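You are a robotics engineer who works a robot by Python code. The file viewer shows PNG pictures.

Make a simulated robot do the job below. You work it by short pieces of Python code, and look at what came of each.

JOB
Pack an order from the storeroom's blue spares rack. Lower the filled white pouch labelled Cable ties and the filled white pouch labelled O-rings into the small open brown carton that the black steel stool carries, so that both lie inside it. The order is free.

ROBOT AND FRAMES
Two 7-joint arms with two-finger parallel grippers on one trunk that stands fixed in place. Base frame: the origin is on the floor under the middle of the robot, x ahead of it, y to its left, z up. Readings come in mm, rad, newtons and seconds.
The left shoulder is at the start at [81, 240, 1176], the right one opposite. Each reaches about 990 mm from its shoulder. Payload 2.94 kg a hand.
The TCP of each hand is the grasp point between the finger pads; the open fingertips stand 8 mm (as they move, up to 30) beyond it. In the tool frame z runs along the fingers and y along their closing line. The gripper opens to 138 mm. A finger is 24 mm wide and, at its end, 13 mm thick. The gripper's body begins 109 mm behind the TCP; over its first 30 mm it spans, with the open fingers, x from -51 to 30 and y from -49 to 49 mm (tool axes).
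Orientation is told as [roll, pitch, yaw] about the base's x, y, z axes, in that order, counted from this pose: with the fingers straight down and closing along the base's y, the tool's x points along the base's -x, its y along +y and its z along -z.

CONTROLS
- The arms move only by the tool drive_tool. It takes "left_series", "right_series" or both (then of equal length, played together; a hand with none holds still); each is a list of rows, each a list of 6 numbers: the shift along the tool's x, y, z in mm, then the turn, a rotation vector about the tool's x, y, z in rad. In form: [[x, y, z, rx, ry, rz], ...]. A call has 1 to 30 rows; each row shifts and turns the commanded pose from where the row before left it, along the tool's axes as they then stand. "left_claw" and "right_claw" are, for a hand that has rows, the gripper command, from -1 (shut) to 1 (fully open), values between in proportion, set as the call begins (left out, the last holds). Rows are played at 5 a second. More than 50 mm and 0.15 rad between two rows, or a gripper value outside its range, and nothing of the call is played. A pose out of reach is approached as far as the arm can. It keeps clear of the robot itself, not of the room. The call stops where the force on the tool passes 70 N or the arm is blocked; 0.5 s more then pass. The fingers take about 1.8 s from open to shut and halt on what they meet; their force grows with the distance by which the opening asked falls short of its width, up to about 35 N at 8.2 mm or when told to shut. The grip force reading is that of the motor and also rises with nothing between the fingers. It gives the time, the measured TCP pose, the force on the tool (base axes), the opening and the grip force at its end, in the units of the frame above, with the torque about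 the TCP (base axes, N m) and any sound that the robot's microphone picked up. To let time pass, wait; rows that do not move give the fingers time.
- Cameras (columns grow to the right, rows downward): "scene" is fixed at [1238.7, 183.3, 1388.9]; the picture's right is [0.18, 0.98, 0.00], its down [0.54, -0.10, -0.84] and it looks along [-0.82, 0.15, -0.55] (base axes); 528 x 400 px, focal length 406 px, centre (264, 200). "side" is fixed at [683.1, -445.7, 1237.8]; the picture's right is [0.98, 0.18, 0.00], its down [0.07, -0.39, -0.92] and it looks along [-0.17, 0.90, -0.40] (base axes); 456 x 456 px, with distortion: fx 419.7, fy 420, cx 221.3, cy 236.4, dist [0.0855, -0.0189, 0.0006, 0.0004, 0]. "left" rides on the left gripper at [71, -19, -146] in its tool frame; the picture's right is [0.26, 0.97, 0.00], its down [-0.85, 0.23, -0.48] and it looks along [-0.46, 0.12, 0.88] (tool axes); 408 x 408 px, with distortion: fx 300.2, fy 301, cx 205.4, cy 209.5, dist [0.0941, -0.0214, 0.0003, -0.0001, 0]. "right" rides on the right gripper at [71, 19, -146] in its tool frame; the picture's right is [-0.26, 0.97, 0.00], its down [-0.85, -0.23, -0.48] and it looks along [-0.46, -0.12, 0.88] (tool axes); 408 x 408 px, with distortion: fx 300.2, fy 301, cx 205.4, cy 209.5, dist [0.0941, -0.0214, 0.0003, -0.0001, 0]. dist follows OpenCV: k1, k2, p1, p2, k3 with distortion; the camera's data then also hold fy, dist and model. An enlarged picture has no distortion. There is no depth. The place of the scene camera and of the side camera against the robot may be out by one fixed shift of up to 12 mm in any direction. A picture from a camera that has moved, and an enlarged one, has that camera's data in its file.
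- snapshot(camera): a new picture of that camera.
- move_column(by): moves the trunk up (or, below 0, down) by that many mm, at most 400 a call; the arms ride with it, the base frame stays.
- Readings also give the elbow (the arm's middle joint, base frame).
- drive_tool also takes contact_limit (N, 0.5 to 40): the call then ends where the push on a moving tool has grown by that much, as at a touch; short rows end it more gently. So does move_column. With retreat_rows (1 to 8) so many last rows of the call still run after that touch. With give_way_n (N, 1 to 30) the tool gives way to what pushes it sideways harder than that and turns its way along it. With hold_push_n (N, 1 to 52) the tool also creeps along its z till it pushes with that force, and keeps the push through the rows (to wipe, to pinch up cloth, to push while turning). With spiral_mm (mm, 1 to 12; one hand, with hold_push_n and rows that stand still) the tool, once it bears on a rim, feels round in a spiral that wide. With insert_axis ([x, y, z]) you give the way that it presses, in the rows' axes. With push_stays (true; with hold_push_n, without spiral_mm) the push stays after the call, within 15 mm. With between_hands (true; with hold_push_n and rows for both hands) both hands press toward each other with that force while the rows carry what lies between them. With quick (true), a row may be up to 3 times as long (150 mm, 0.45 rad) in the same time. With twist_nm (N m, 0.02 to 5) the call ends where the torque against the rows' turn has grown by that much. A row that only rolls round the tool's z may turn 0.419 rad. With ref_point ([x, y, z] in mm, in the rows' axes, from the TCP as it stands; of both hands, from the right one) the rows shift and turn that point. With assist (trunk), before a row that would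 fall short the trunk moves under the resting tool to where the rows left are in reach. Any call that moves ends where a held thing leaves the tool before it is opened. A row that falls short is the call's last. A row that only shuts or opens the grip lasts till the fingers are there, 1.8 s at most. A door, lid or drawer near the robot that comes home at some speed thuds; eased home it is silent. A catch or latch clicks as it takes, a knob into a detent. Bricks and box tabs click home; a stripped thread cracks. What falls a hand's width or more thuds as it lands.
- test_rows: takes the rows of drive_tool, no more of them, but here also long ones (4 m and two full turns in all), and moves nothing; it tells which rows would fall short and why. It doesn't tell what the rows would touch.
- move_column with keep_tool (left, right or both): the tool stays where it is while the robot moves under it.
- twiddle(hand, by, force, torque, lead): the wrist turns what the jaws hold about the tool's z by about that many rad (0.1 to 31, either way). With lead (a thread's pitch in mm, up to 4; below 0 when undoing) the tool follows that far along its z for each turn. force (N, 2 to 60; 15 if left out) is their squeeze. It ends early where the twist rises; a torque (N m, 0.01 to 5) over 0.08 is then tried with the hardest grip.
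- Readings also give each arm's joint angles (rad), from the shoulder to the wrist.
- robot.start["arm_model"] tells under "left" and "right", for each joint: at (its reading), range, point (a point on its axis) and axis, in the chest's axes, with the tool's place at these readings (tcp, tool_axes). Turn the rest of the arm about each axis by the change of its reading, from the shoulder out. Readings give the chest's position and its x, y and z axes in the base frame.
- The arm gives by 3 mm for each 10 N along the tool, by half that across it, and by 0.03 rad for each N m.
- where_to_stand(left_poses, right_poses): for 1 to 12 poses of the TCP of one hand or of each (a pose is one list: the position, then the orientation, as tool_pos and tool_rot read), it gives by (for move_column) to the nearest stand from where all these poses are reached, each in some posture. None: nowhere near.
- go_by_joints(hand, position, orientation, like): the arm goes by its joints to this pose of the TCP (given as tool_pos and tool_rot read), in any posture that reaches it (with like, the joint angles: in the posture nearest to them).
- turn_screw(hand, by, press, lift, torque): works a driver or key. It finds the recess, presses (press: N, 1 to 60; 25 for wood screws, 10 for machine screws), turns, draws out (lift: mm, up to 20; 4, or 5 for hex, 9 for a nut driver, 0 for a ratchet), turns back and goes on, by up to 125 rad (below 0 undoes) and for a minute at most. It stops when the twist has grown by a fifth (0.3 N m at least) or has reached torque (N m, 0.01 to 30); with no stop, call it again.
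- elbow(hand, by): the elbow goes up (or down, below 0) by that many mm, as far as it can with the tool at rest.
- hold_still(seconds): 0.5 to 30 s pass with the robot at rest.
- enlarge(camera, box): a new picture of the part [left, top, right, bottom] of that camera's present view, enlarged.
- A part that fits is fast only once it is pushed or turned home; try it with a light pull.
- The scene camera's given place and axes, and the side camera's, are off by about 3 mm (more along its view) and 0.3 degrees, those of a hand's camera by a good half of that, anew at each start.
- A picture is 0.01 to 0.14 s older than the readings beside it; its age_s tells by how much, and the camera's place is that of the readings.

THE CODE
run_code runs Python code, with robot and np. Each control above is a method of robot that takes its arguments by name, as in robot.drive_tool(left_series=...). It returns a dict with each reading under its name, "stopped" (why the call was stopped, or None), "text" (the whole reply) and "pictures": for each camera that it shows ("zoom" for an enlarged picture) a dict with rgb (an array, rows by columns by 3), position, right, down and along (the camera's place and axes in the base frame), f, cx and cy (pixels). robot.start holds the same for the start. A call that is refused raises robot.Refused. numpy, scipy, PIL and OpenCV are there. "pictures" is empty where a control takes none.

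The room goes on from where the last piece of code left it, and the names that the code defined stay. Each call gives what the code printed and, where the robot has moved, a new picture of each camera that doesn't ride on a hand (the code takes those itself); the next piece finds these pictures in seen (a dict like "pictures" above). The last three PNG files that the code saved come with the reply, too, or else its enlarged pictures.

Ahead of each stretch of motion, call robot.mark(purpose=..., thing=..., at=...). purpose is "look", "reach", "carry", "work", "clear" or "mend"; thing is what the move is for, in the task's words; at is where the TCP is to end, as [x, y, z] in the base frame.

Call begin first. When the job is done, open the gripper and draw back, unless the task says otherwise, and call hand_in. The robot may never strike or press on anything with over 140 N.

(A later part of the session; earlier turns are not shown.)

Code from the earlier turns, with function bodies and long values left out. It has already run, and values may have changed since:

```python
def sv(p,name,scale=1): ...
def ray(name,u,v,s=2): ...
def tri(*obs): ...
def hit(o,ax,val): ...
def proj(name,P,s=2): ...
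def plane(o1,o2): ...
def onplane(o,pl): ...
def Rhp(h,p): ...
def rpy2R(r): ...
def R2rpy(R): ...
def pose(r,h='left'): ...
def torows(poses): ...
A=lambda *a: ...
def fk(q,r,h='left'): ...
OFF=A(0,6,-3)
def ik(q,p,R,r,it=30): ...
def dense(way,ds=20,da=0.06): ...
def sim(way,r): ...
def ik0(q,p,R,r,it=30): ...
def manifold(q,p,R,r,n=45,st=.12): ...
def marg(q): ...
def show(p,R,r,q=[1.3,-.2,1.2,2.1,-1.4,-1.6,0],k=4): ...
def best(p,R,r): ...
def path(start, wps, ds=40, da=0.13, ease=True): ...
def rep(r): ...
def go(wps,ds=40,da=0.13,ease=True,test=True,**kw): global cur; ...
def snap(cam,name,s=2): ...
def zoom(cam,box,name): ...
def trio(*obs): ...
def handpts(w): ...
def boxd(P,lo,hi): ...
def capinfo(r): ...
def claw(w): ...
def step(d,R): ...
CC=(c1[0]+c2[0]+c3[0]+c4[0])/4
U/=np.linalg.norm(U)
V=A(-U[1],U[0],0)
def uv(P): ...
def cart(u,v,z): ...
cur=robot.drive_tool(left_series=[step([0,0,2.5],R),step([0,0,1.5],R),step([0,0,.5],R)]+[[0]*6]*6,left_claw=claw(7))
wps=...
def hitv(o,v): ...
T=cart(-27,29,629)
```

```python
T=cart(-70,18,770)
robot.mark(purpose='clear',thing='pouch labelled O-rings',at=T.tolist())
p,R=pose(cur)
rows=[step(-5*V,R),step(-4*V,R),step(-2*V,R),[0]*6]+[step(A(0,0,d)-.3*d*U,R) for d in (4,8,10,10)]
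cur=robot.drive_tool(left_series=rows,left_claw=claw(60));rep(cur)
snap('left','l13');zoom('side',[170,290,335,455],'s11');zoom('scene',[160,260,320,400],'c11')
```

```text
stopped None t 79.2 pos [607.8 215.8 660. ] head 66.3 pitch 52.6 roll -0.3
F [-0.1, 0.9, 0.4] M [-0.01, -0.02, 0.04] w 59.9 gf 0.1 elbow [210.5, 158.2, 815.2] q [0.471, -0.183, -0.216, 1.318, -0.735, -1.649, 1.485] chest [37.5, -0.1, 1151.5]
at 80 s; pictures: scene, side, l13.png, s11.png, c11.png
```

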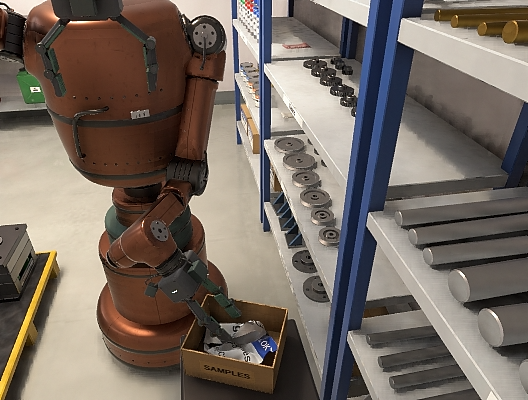

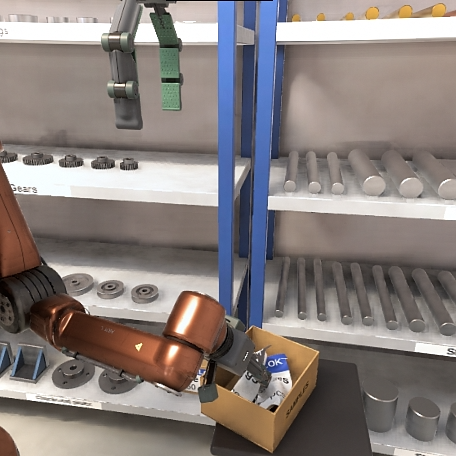

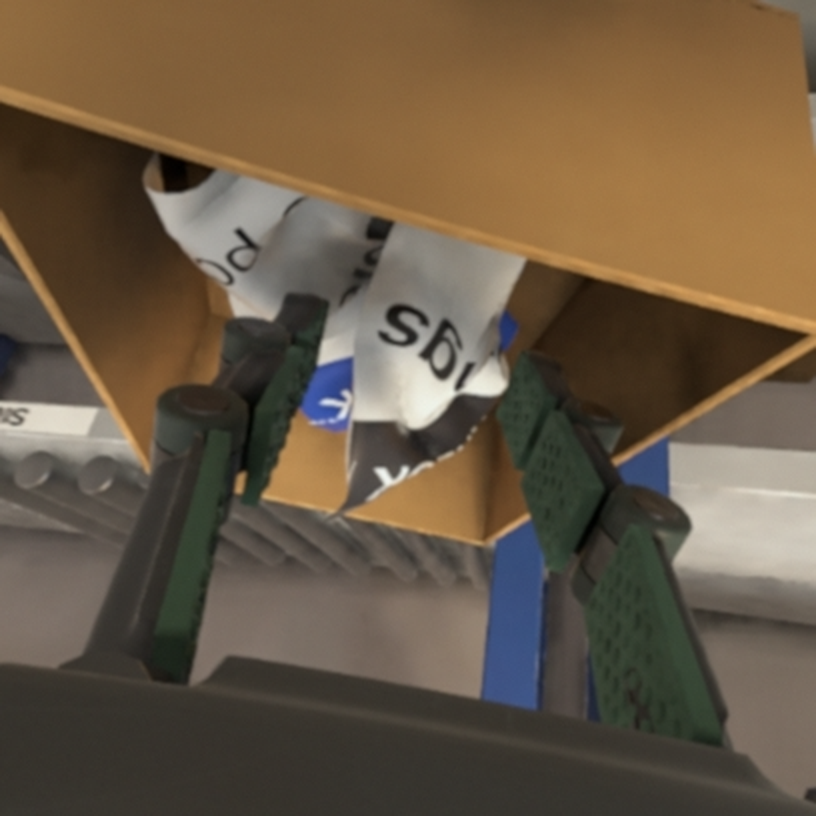

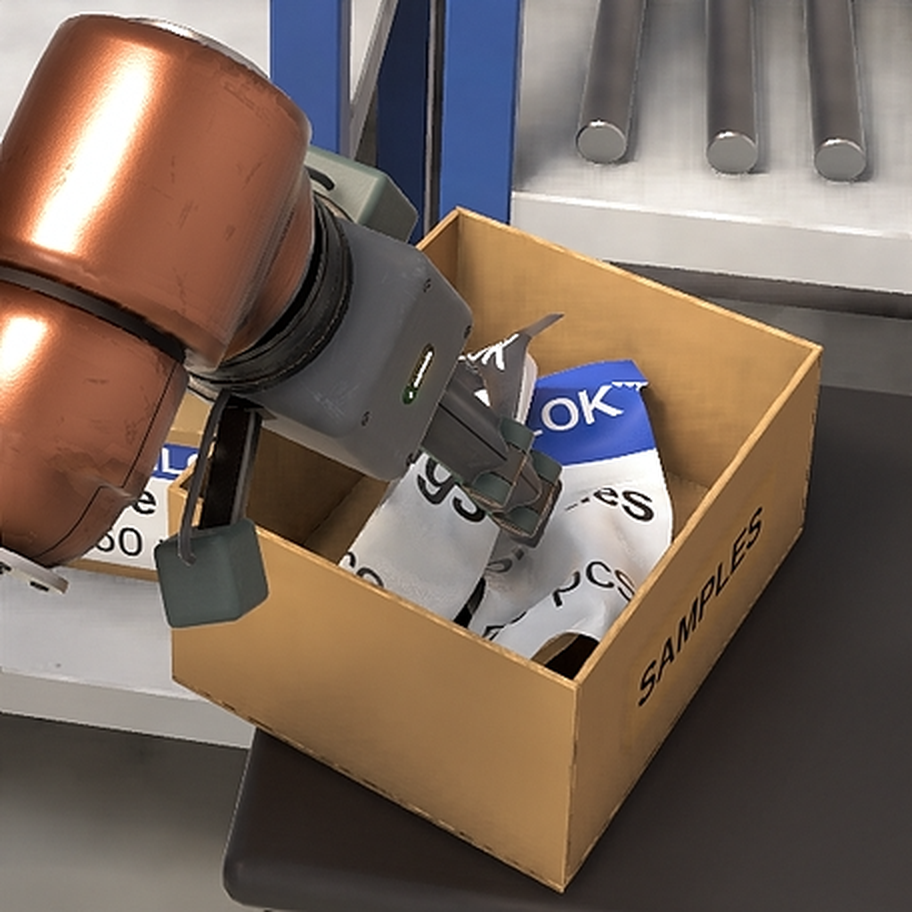

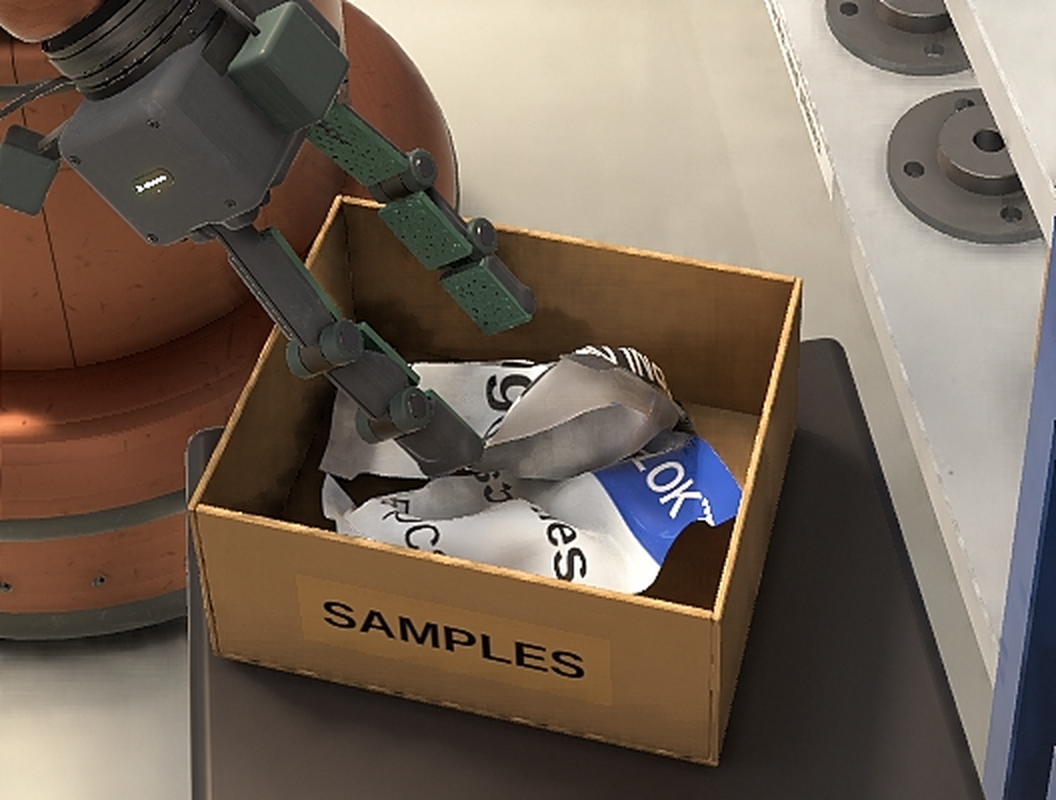

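```python
for o in [(('l13',328,519),('s11',567,314)),(('l13',345,505),('s11',528,332)),(('l13',380,482),('s11',495,352))]:
    x,e=trio(*o);print(uv(x),e,proj('c11',x-OFF))
zoom('side',[235,330,305,400],'s12');zoom('scene',[210,300,290,360],'c12');zoom('left',[130,150,270,290],'l14')
```

```text
[ 49.3   3.2 673.8] [1.4 1.4] [638.6 377.2]
[ 31.    8.8 673.3] [0.3 0.3] [595.8 358.1]
[ 24.2  18.8 664.1] [0.1 0.1] [585.8 350.8]
at 80 s; pictures: s12.png, c12.png, l14.png
```

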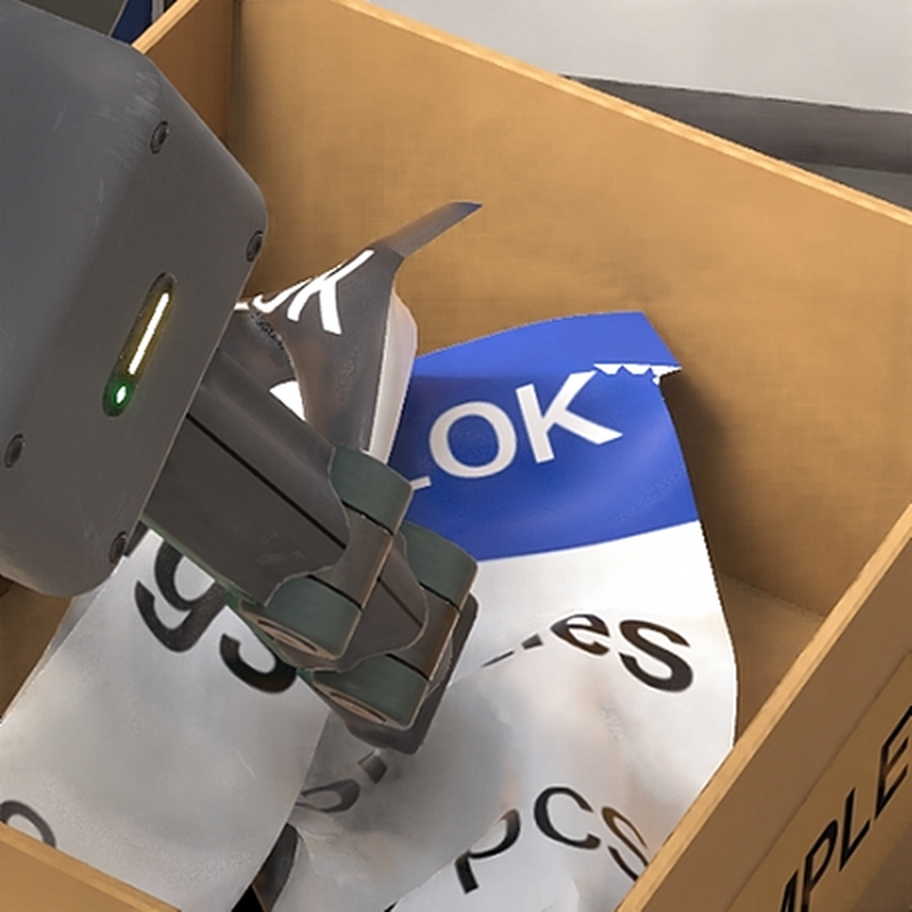

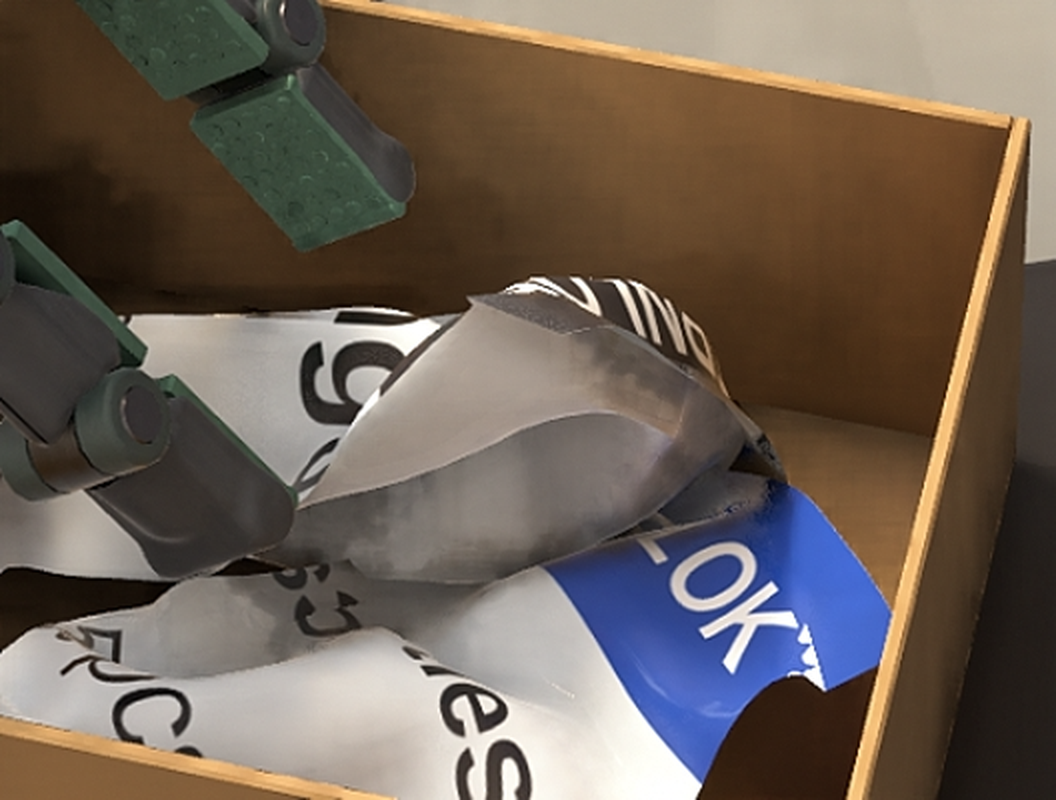

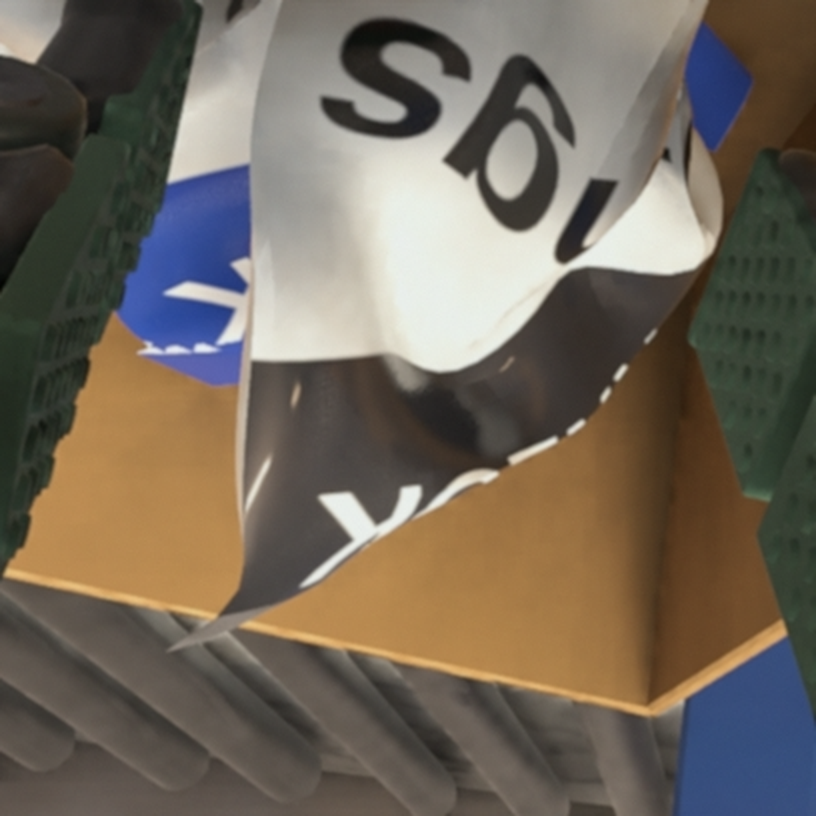

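```python
for o in [(('c12',468,298),('l14',166,652),('s12',482,205)),(('c12',468,298),('l14',215,618),('s12',371,247)),(('c12',548,334),('l14',166,652),('s12',482,205)),(('c12',382,392),('l14',252,360)),(('l14',395,80),('s12',255,655)),(('l14',515,180),('c12',345,365),('s12',185,570))]:
    x,e=trio(*o);print(uv(x),e)
```

```text
[ 24.   -3.6 686.9] [3.6 5.3 6.2]
[ 18.7   5.1 679.8] [3.  0.3 3.2]
[ 35.1  -1.8 681.3] [2.4 2.4 2.4]
[  3.3   1.4 653.1] [0.8 0.8]
[ -8.2  10.4 619.7] [0.3 0.3]
[-10.   24.1 630.1] [2.1 1.4 1.5]
at 80 s; pictures: none, as the robot has not moved
```

```python
T=cart(38,8,646)
robot.mark(purpose='work',thing='pouch labelled O-rings',at=T.tolist())
Rt=Rhp(66.4,54)
go([(cart(-32,13,688),Rt),(cart(12,9,682),Rt),(T,Rt)],ds=12,left_claw=claw(4))
print(uv(pose(cur)[0]))
snap('left','l13');zoom('side',[190,290,335,435],'s11');zoom('scene',[160,260,320,400],'c11')
```

```text
12 rows; every row is in reach
stopped None t 83.2 pos [646.7 278.2 645.4] head 66.2 pitch 54.0 roll 0.0
F [0.0, -0.5, 0.2] M [0.01, 0.04, 0.02] w 4.6 gf 0.0 elbow [241.4, 195.3, 822.7] q [0.543, -0.086, -0.126, 1.227, -0.627, -1.566, 1.44] chest [37.4, -0.1, 1151.6]
[ 37.9   7.6 645.4]
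at 85 s; pictures: scene, side, l13.png, s11.png, c11.png
```

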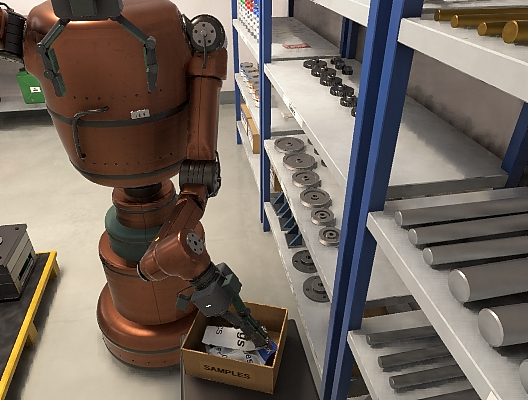

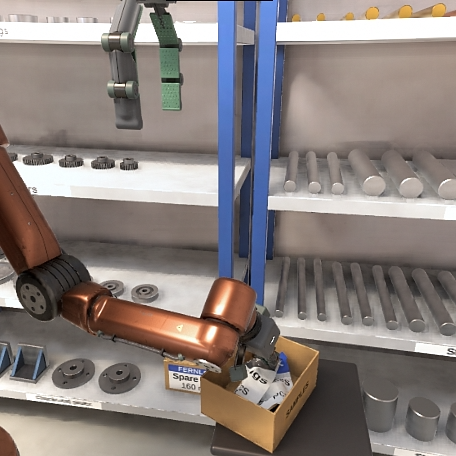

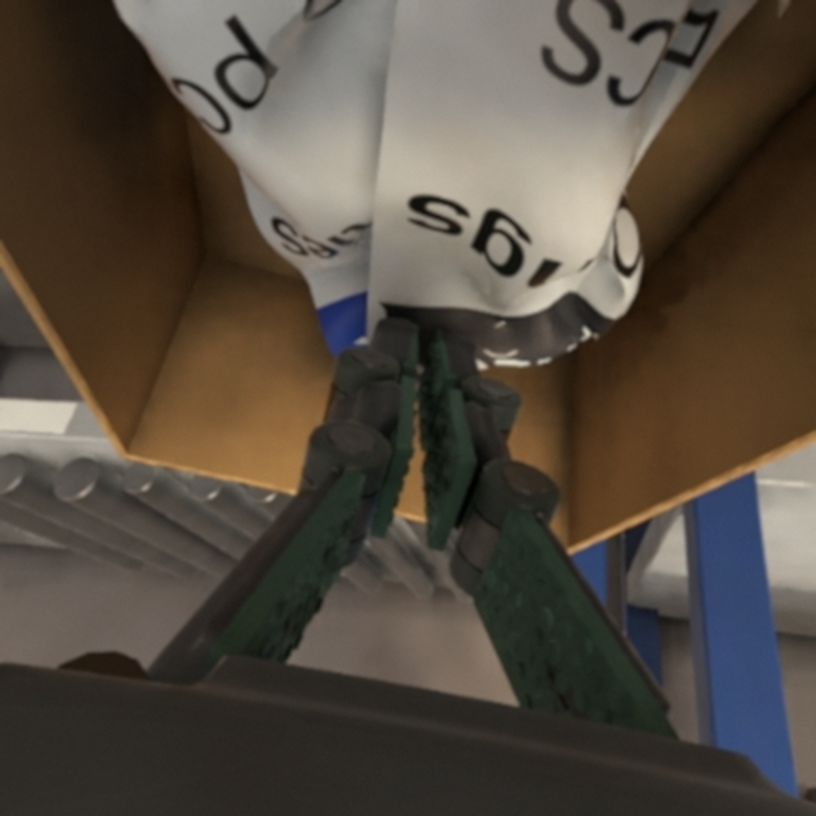

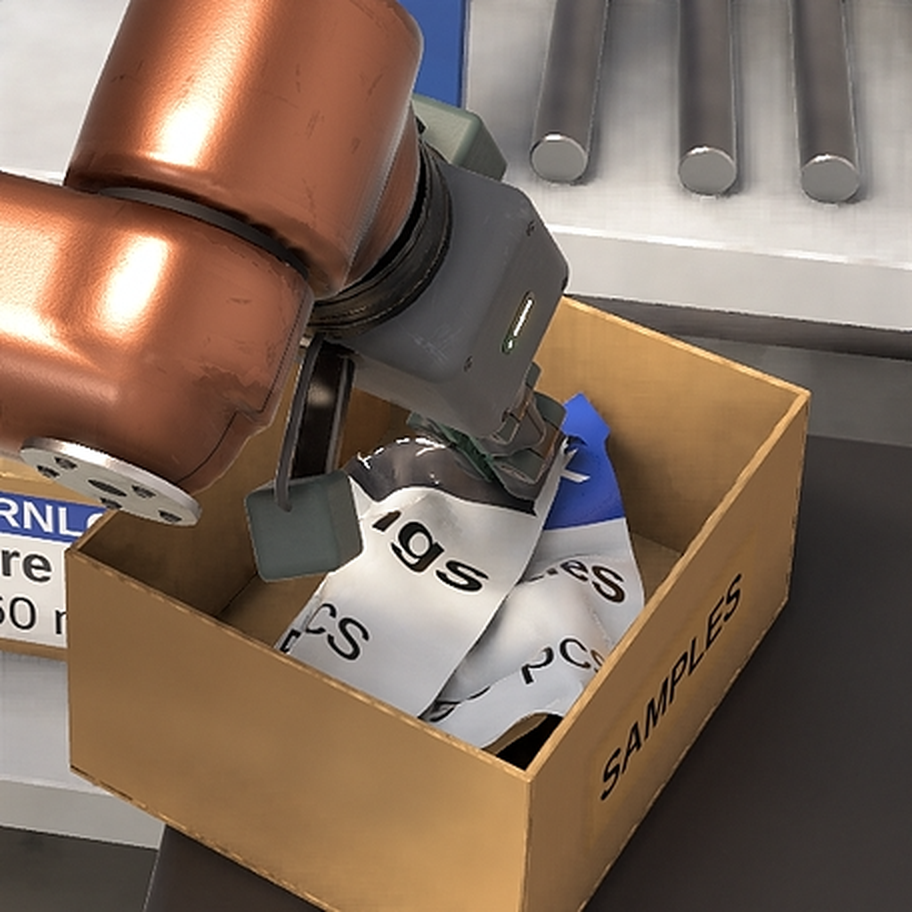

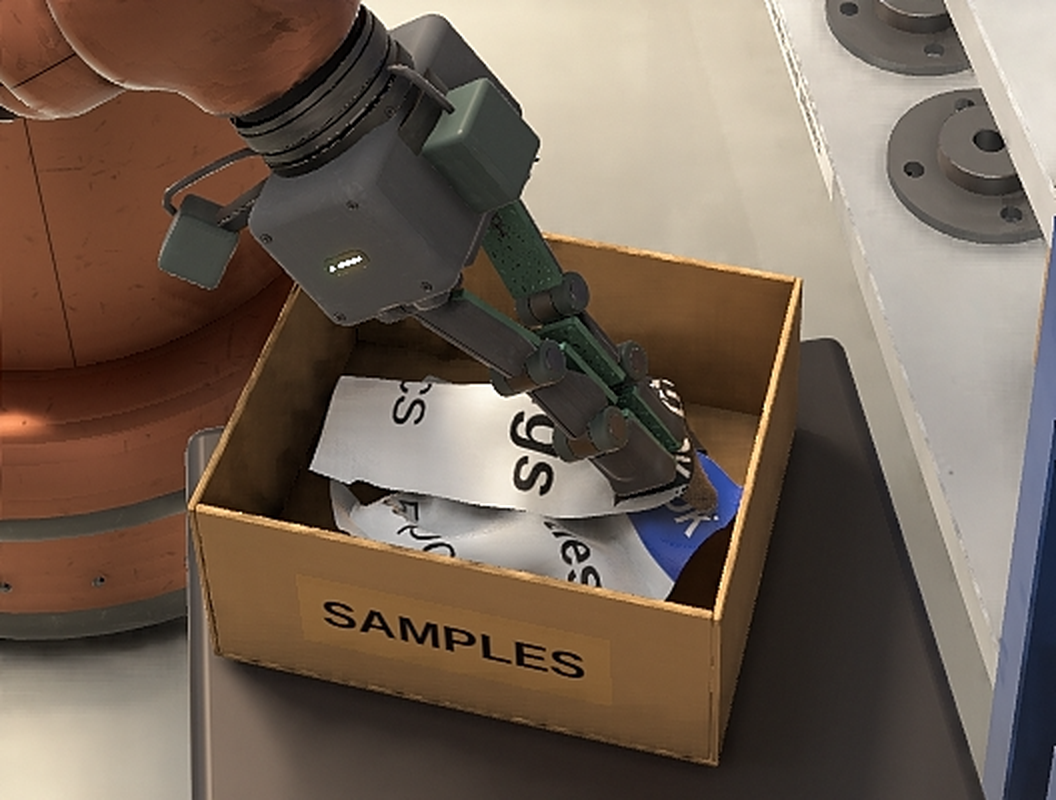

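```python
T=cart(-30,30,795)
robot.mark(purpose='clear',thing='pouch labelled O-rings',at=T.tolist())
go([(cart(28,8,710),Rhp(66.4,52)),(T,Rhp(66.4,46))],ds=28,left_claw=1)
snap('left','l13');zoom('side',[190,310,335,455],'s11');zoom('scene',[165,280,325,400],'c11')
```

```text
9 rows; every row is in reach
stopped None t 88.3 pos [599. 225. 795.] head 66.7 pitch 46.3 roll -0.1
F [-1.1, -0.1, -0.3] M [-0.06, 0.02, 0.02] w 137.7 gf 0.0 elbow [230.6, 157.2, 826.1] q [0.538, -0.169, -0.264, 1.56, -0.845, -1.901, 1.304] chest [37.4, -0.1, 1152.0]
at 88 s; pictures: scene, side, l13.png, s11.png, c11.png
```

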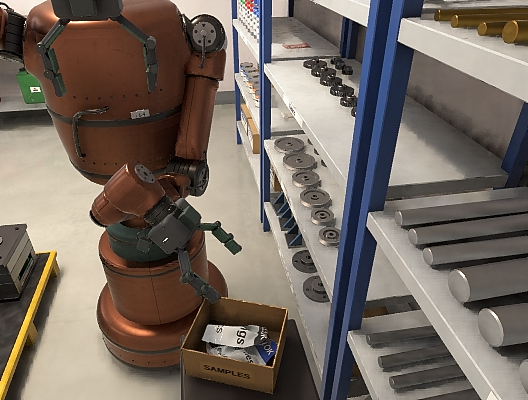

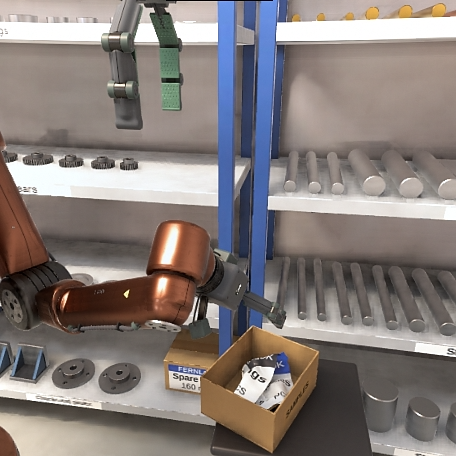

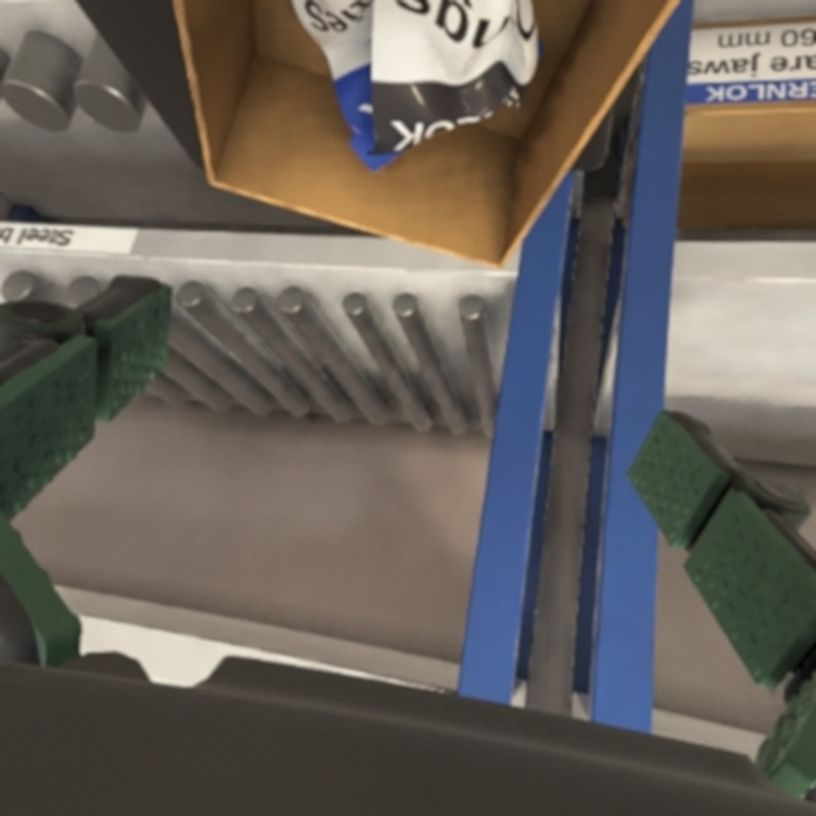

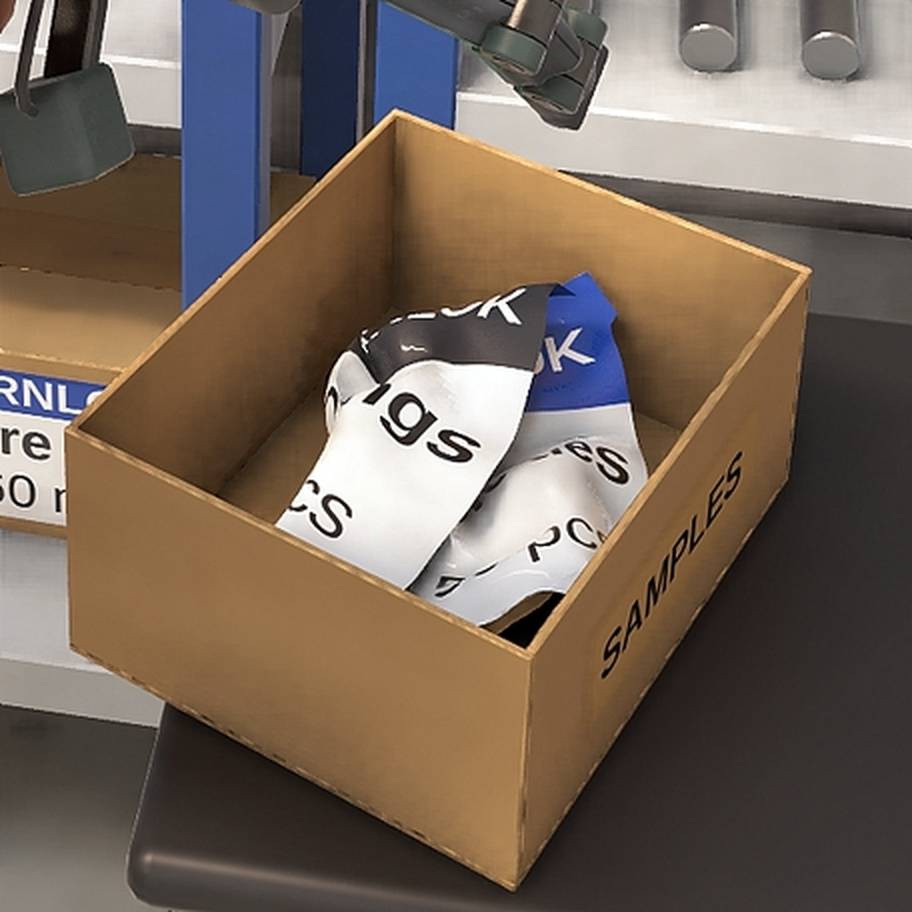

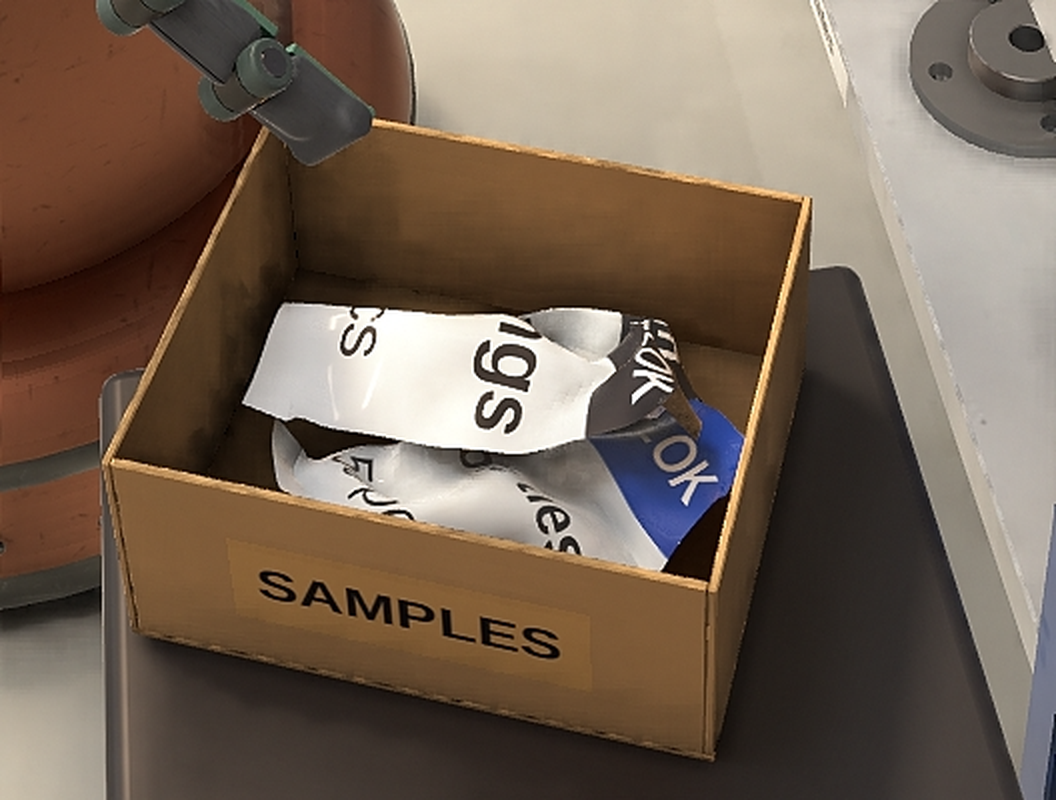

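```python
for o in [(('c11',652,388),('s11',505,308),('l13',405,135)),(('c11',668,402),('s11',552,287),('l13',374,153)),(('c11',698,436),('s11',575,294)),(('c11',588,437),('s11',534,373),('l13',371,82)),(('s11',586,272),('l13',374,171)),(('c11',358,345),('s11',332,517))]:
    x,e=trio(*o);print(uv(x),e)
print('rim',CC[2])
zoom('side',[0,130,230,360],'s13');zoom('scene',[165,280,325,400],'c13')
```

```text
[ 58.6  11.4 629.7] [1.7 1.2 1.7]
[ 66.7  -1.1 638.9] [0.9 1.7 1.7]
[ 77.5  -6.8 631.8] [0.4 0.4]
[ 41.2  -9.  624.1] [1.4 1.2 1.6]
[103.4   1.7 619.3] [1. 1.]
[-48.4  13.1 619.7] [1.2 1.2]
rim 659.1147441292092
at 88 s; pictures: s13.png, c13.png
```

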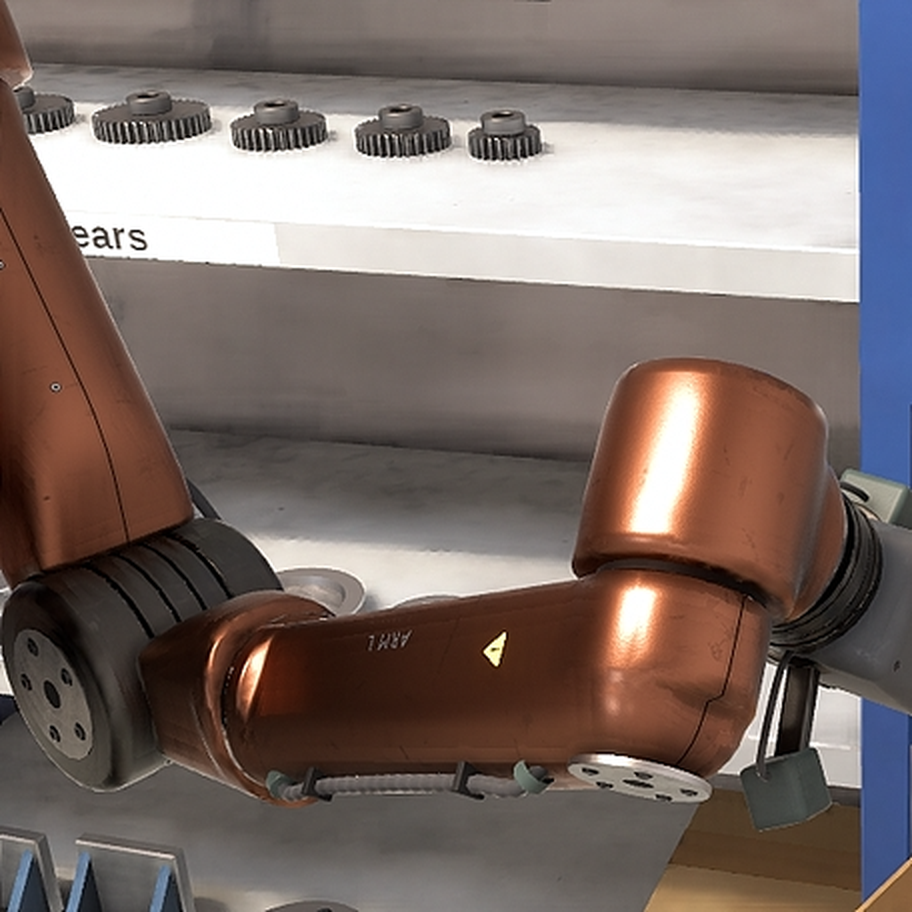

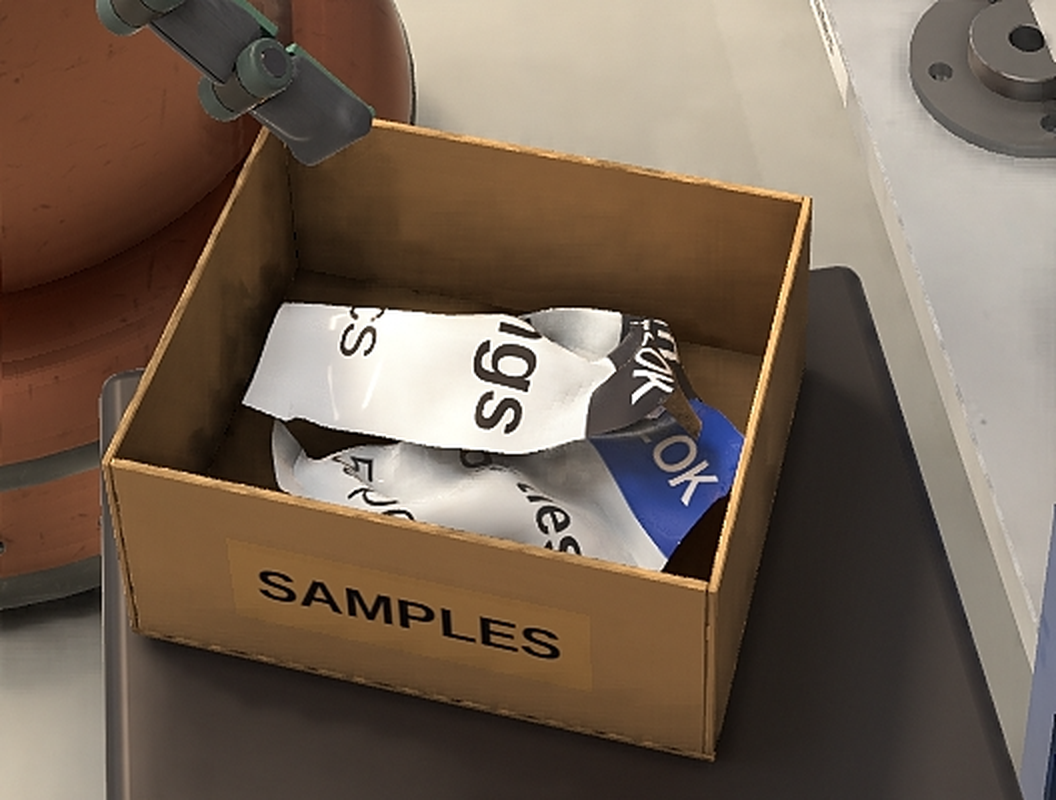

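Request:
hand_in()

```text
Handed in.
```

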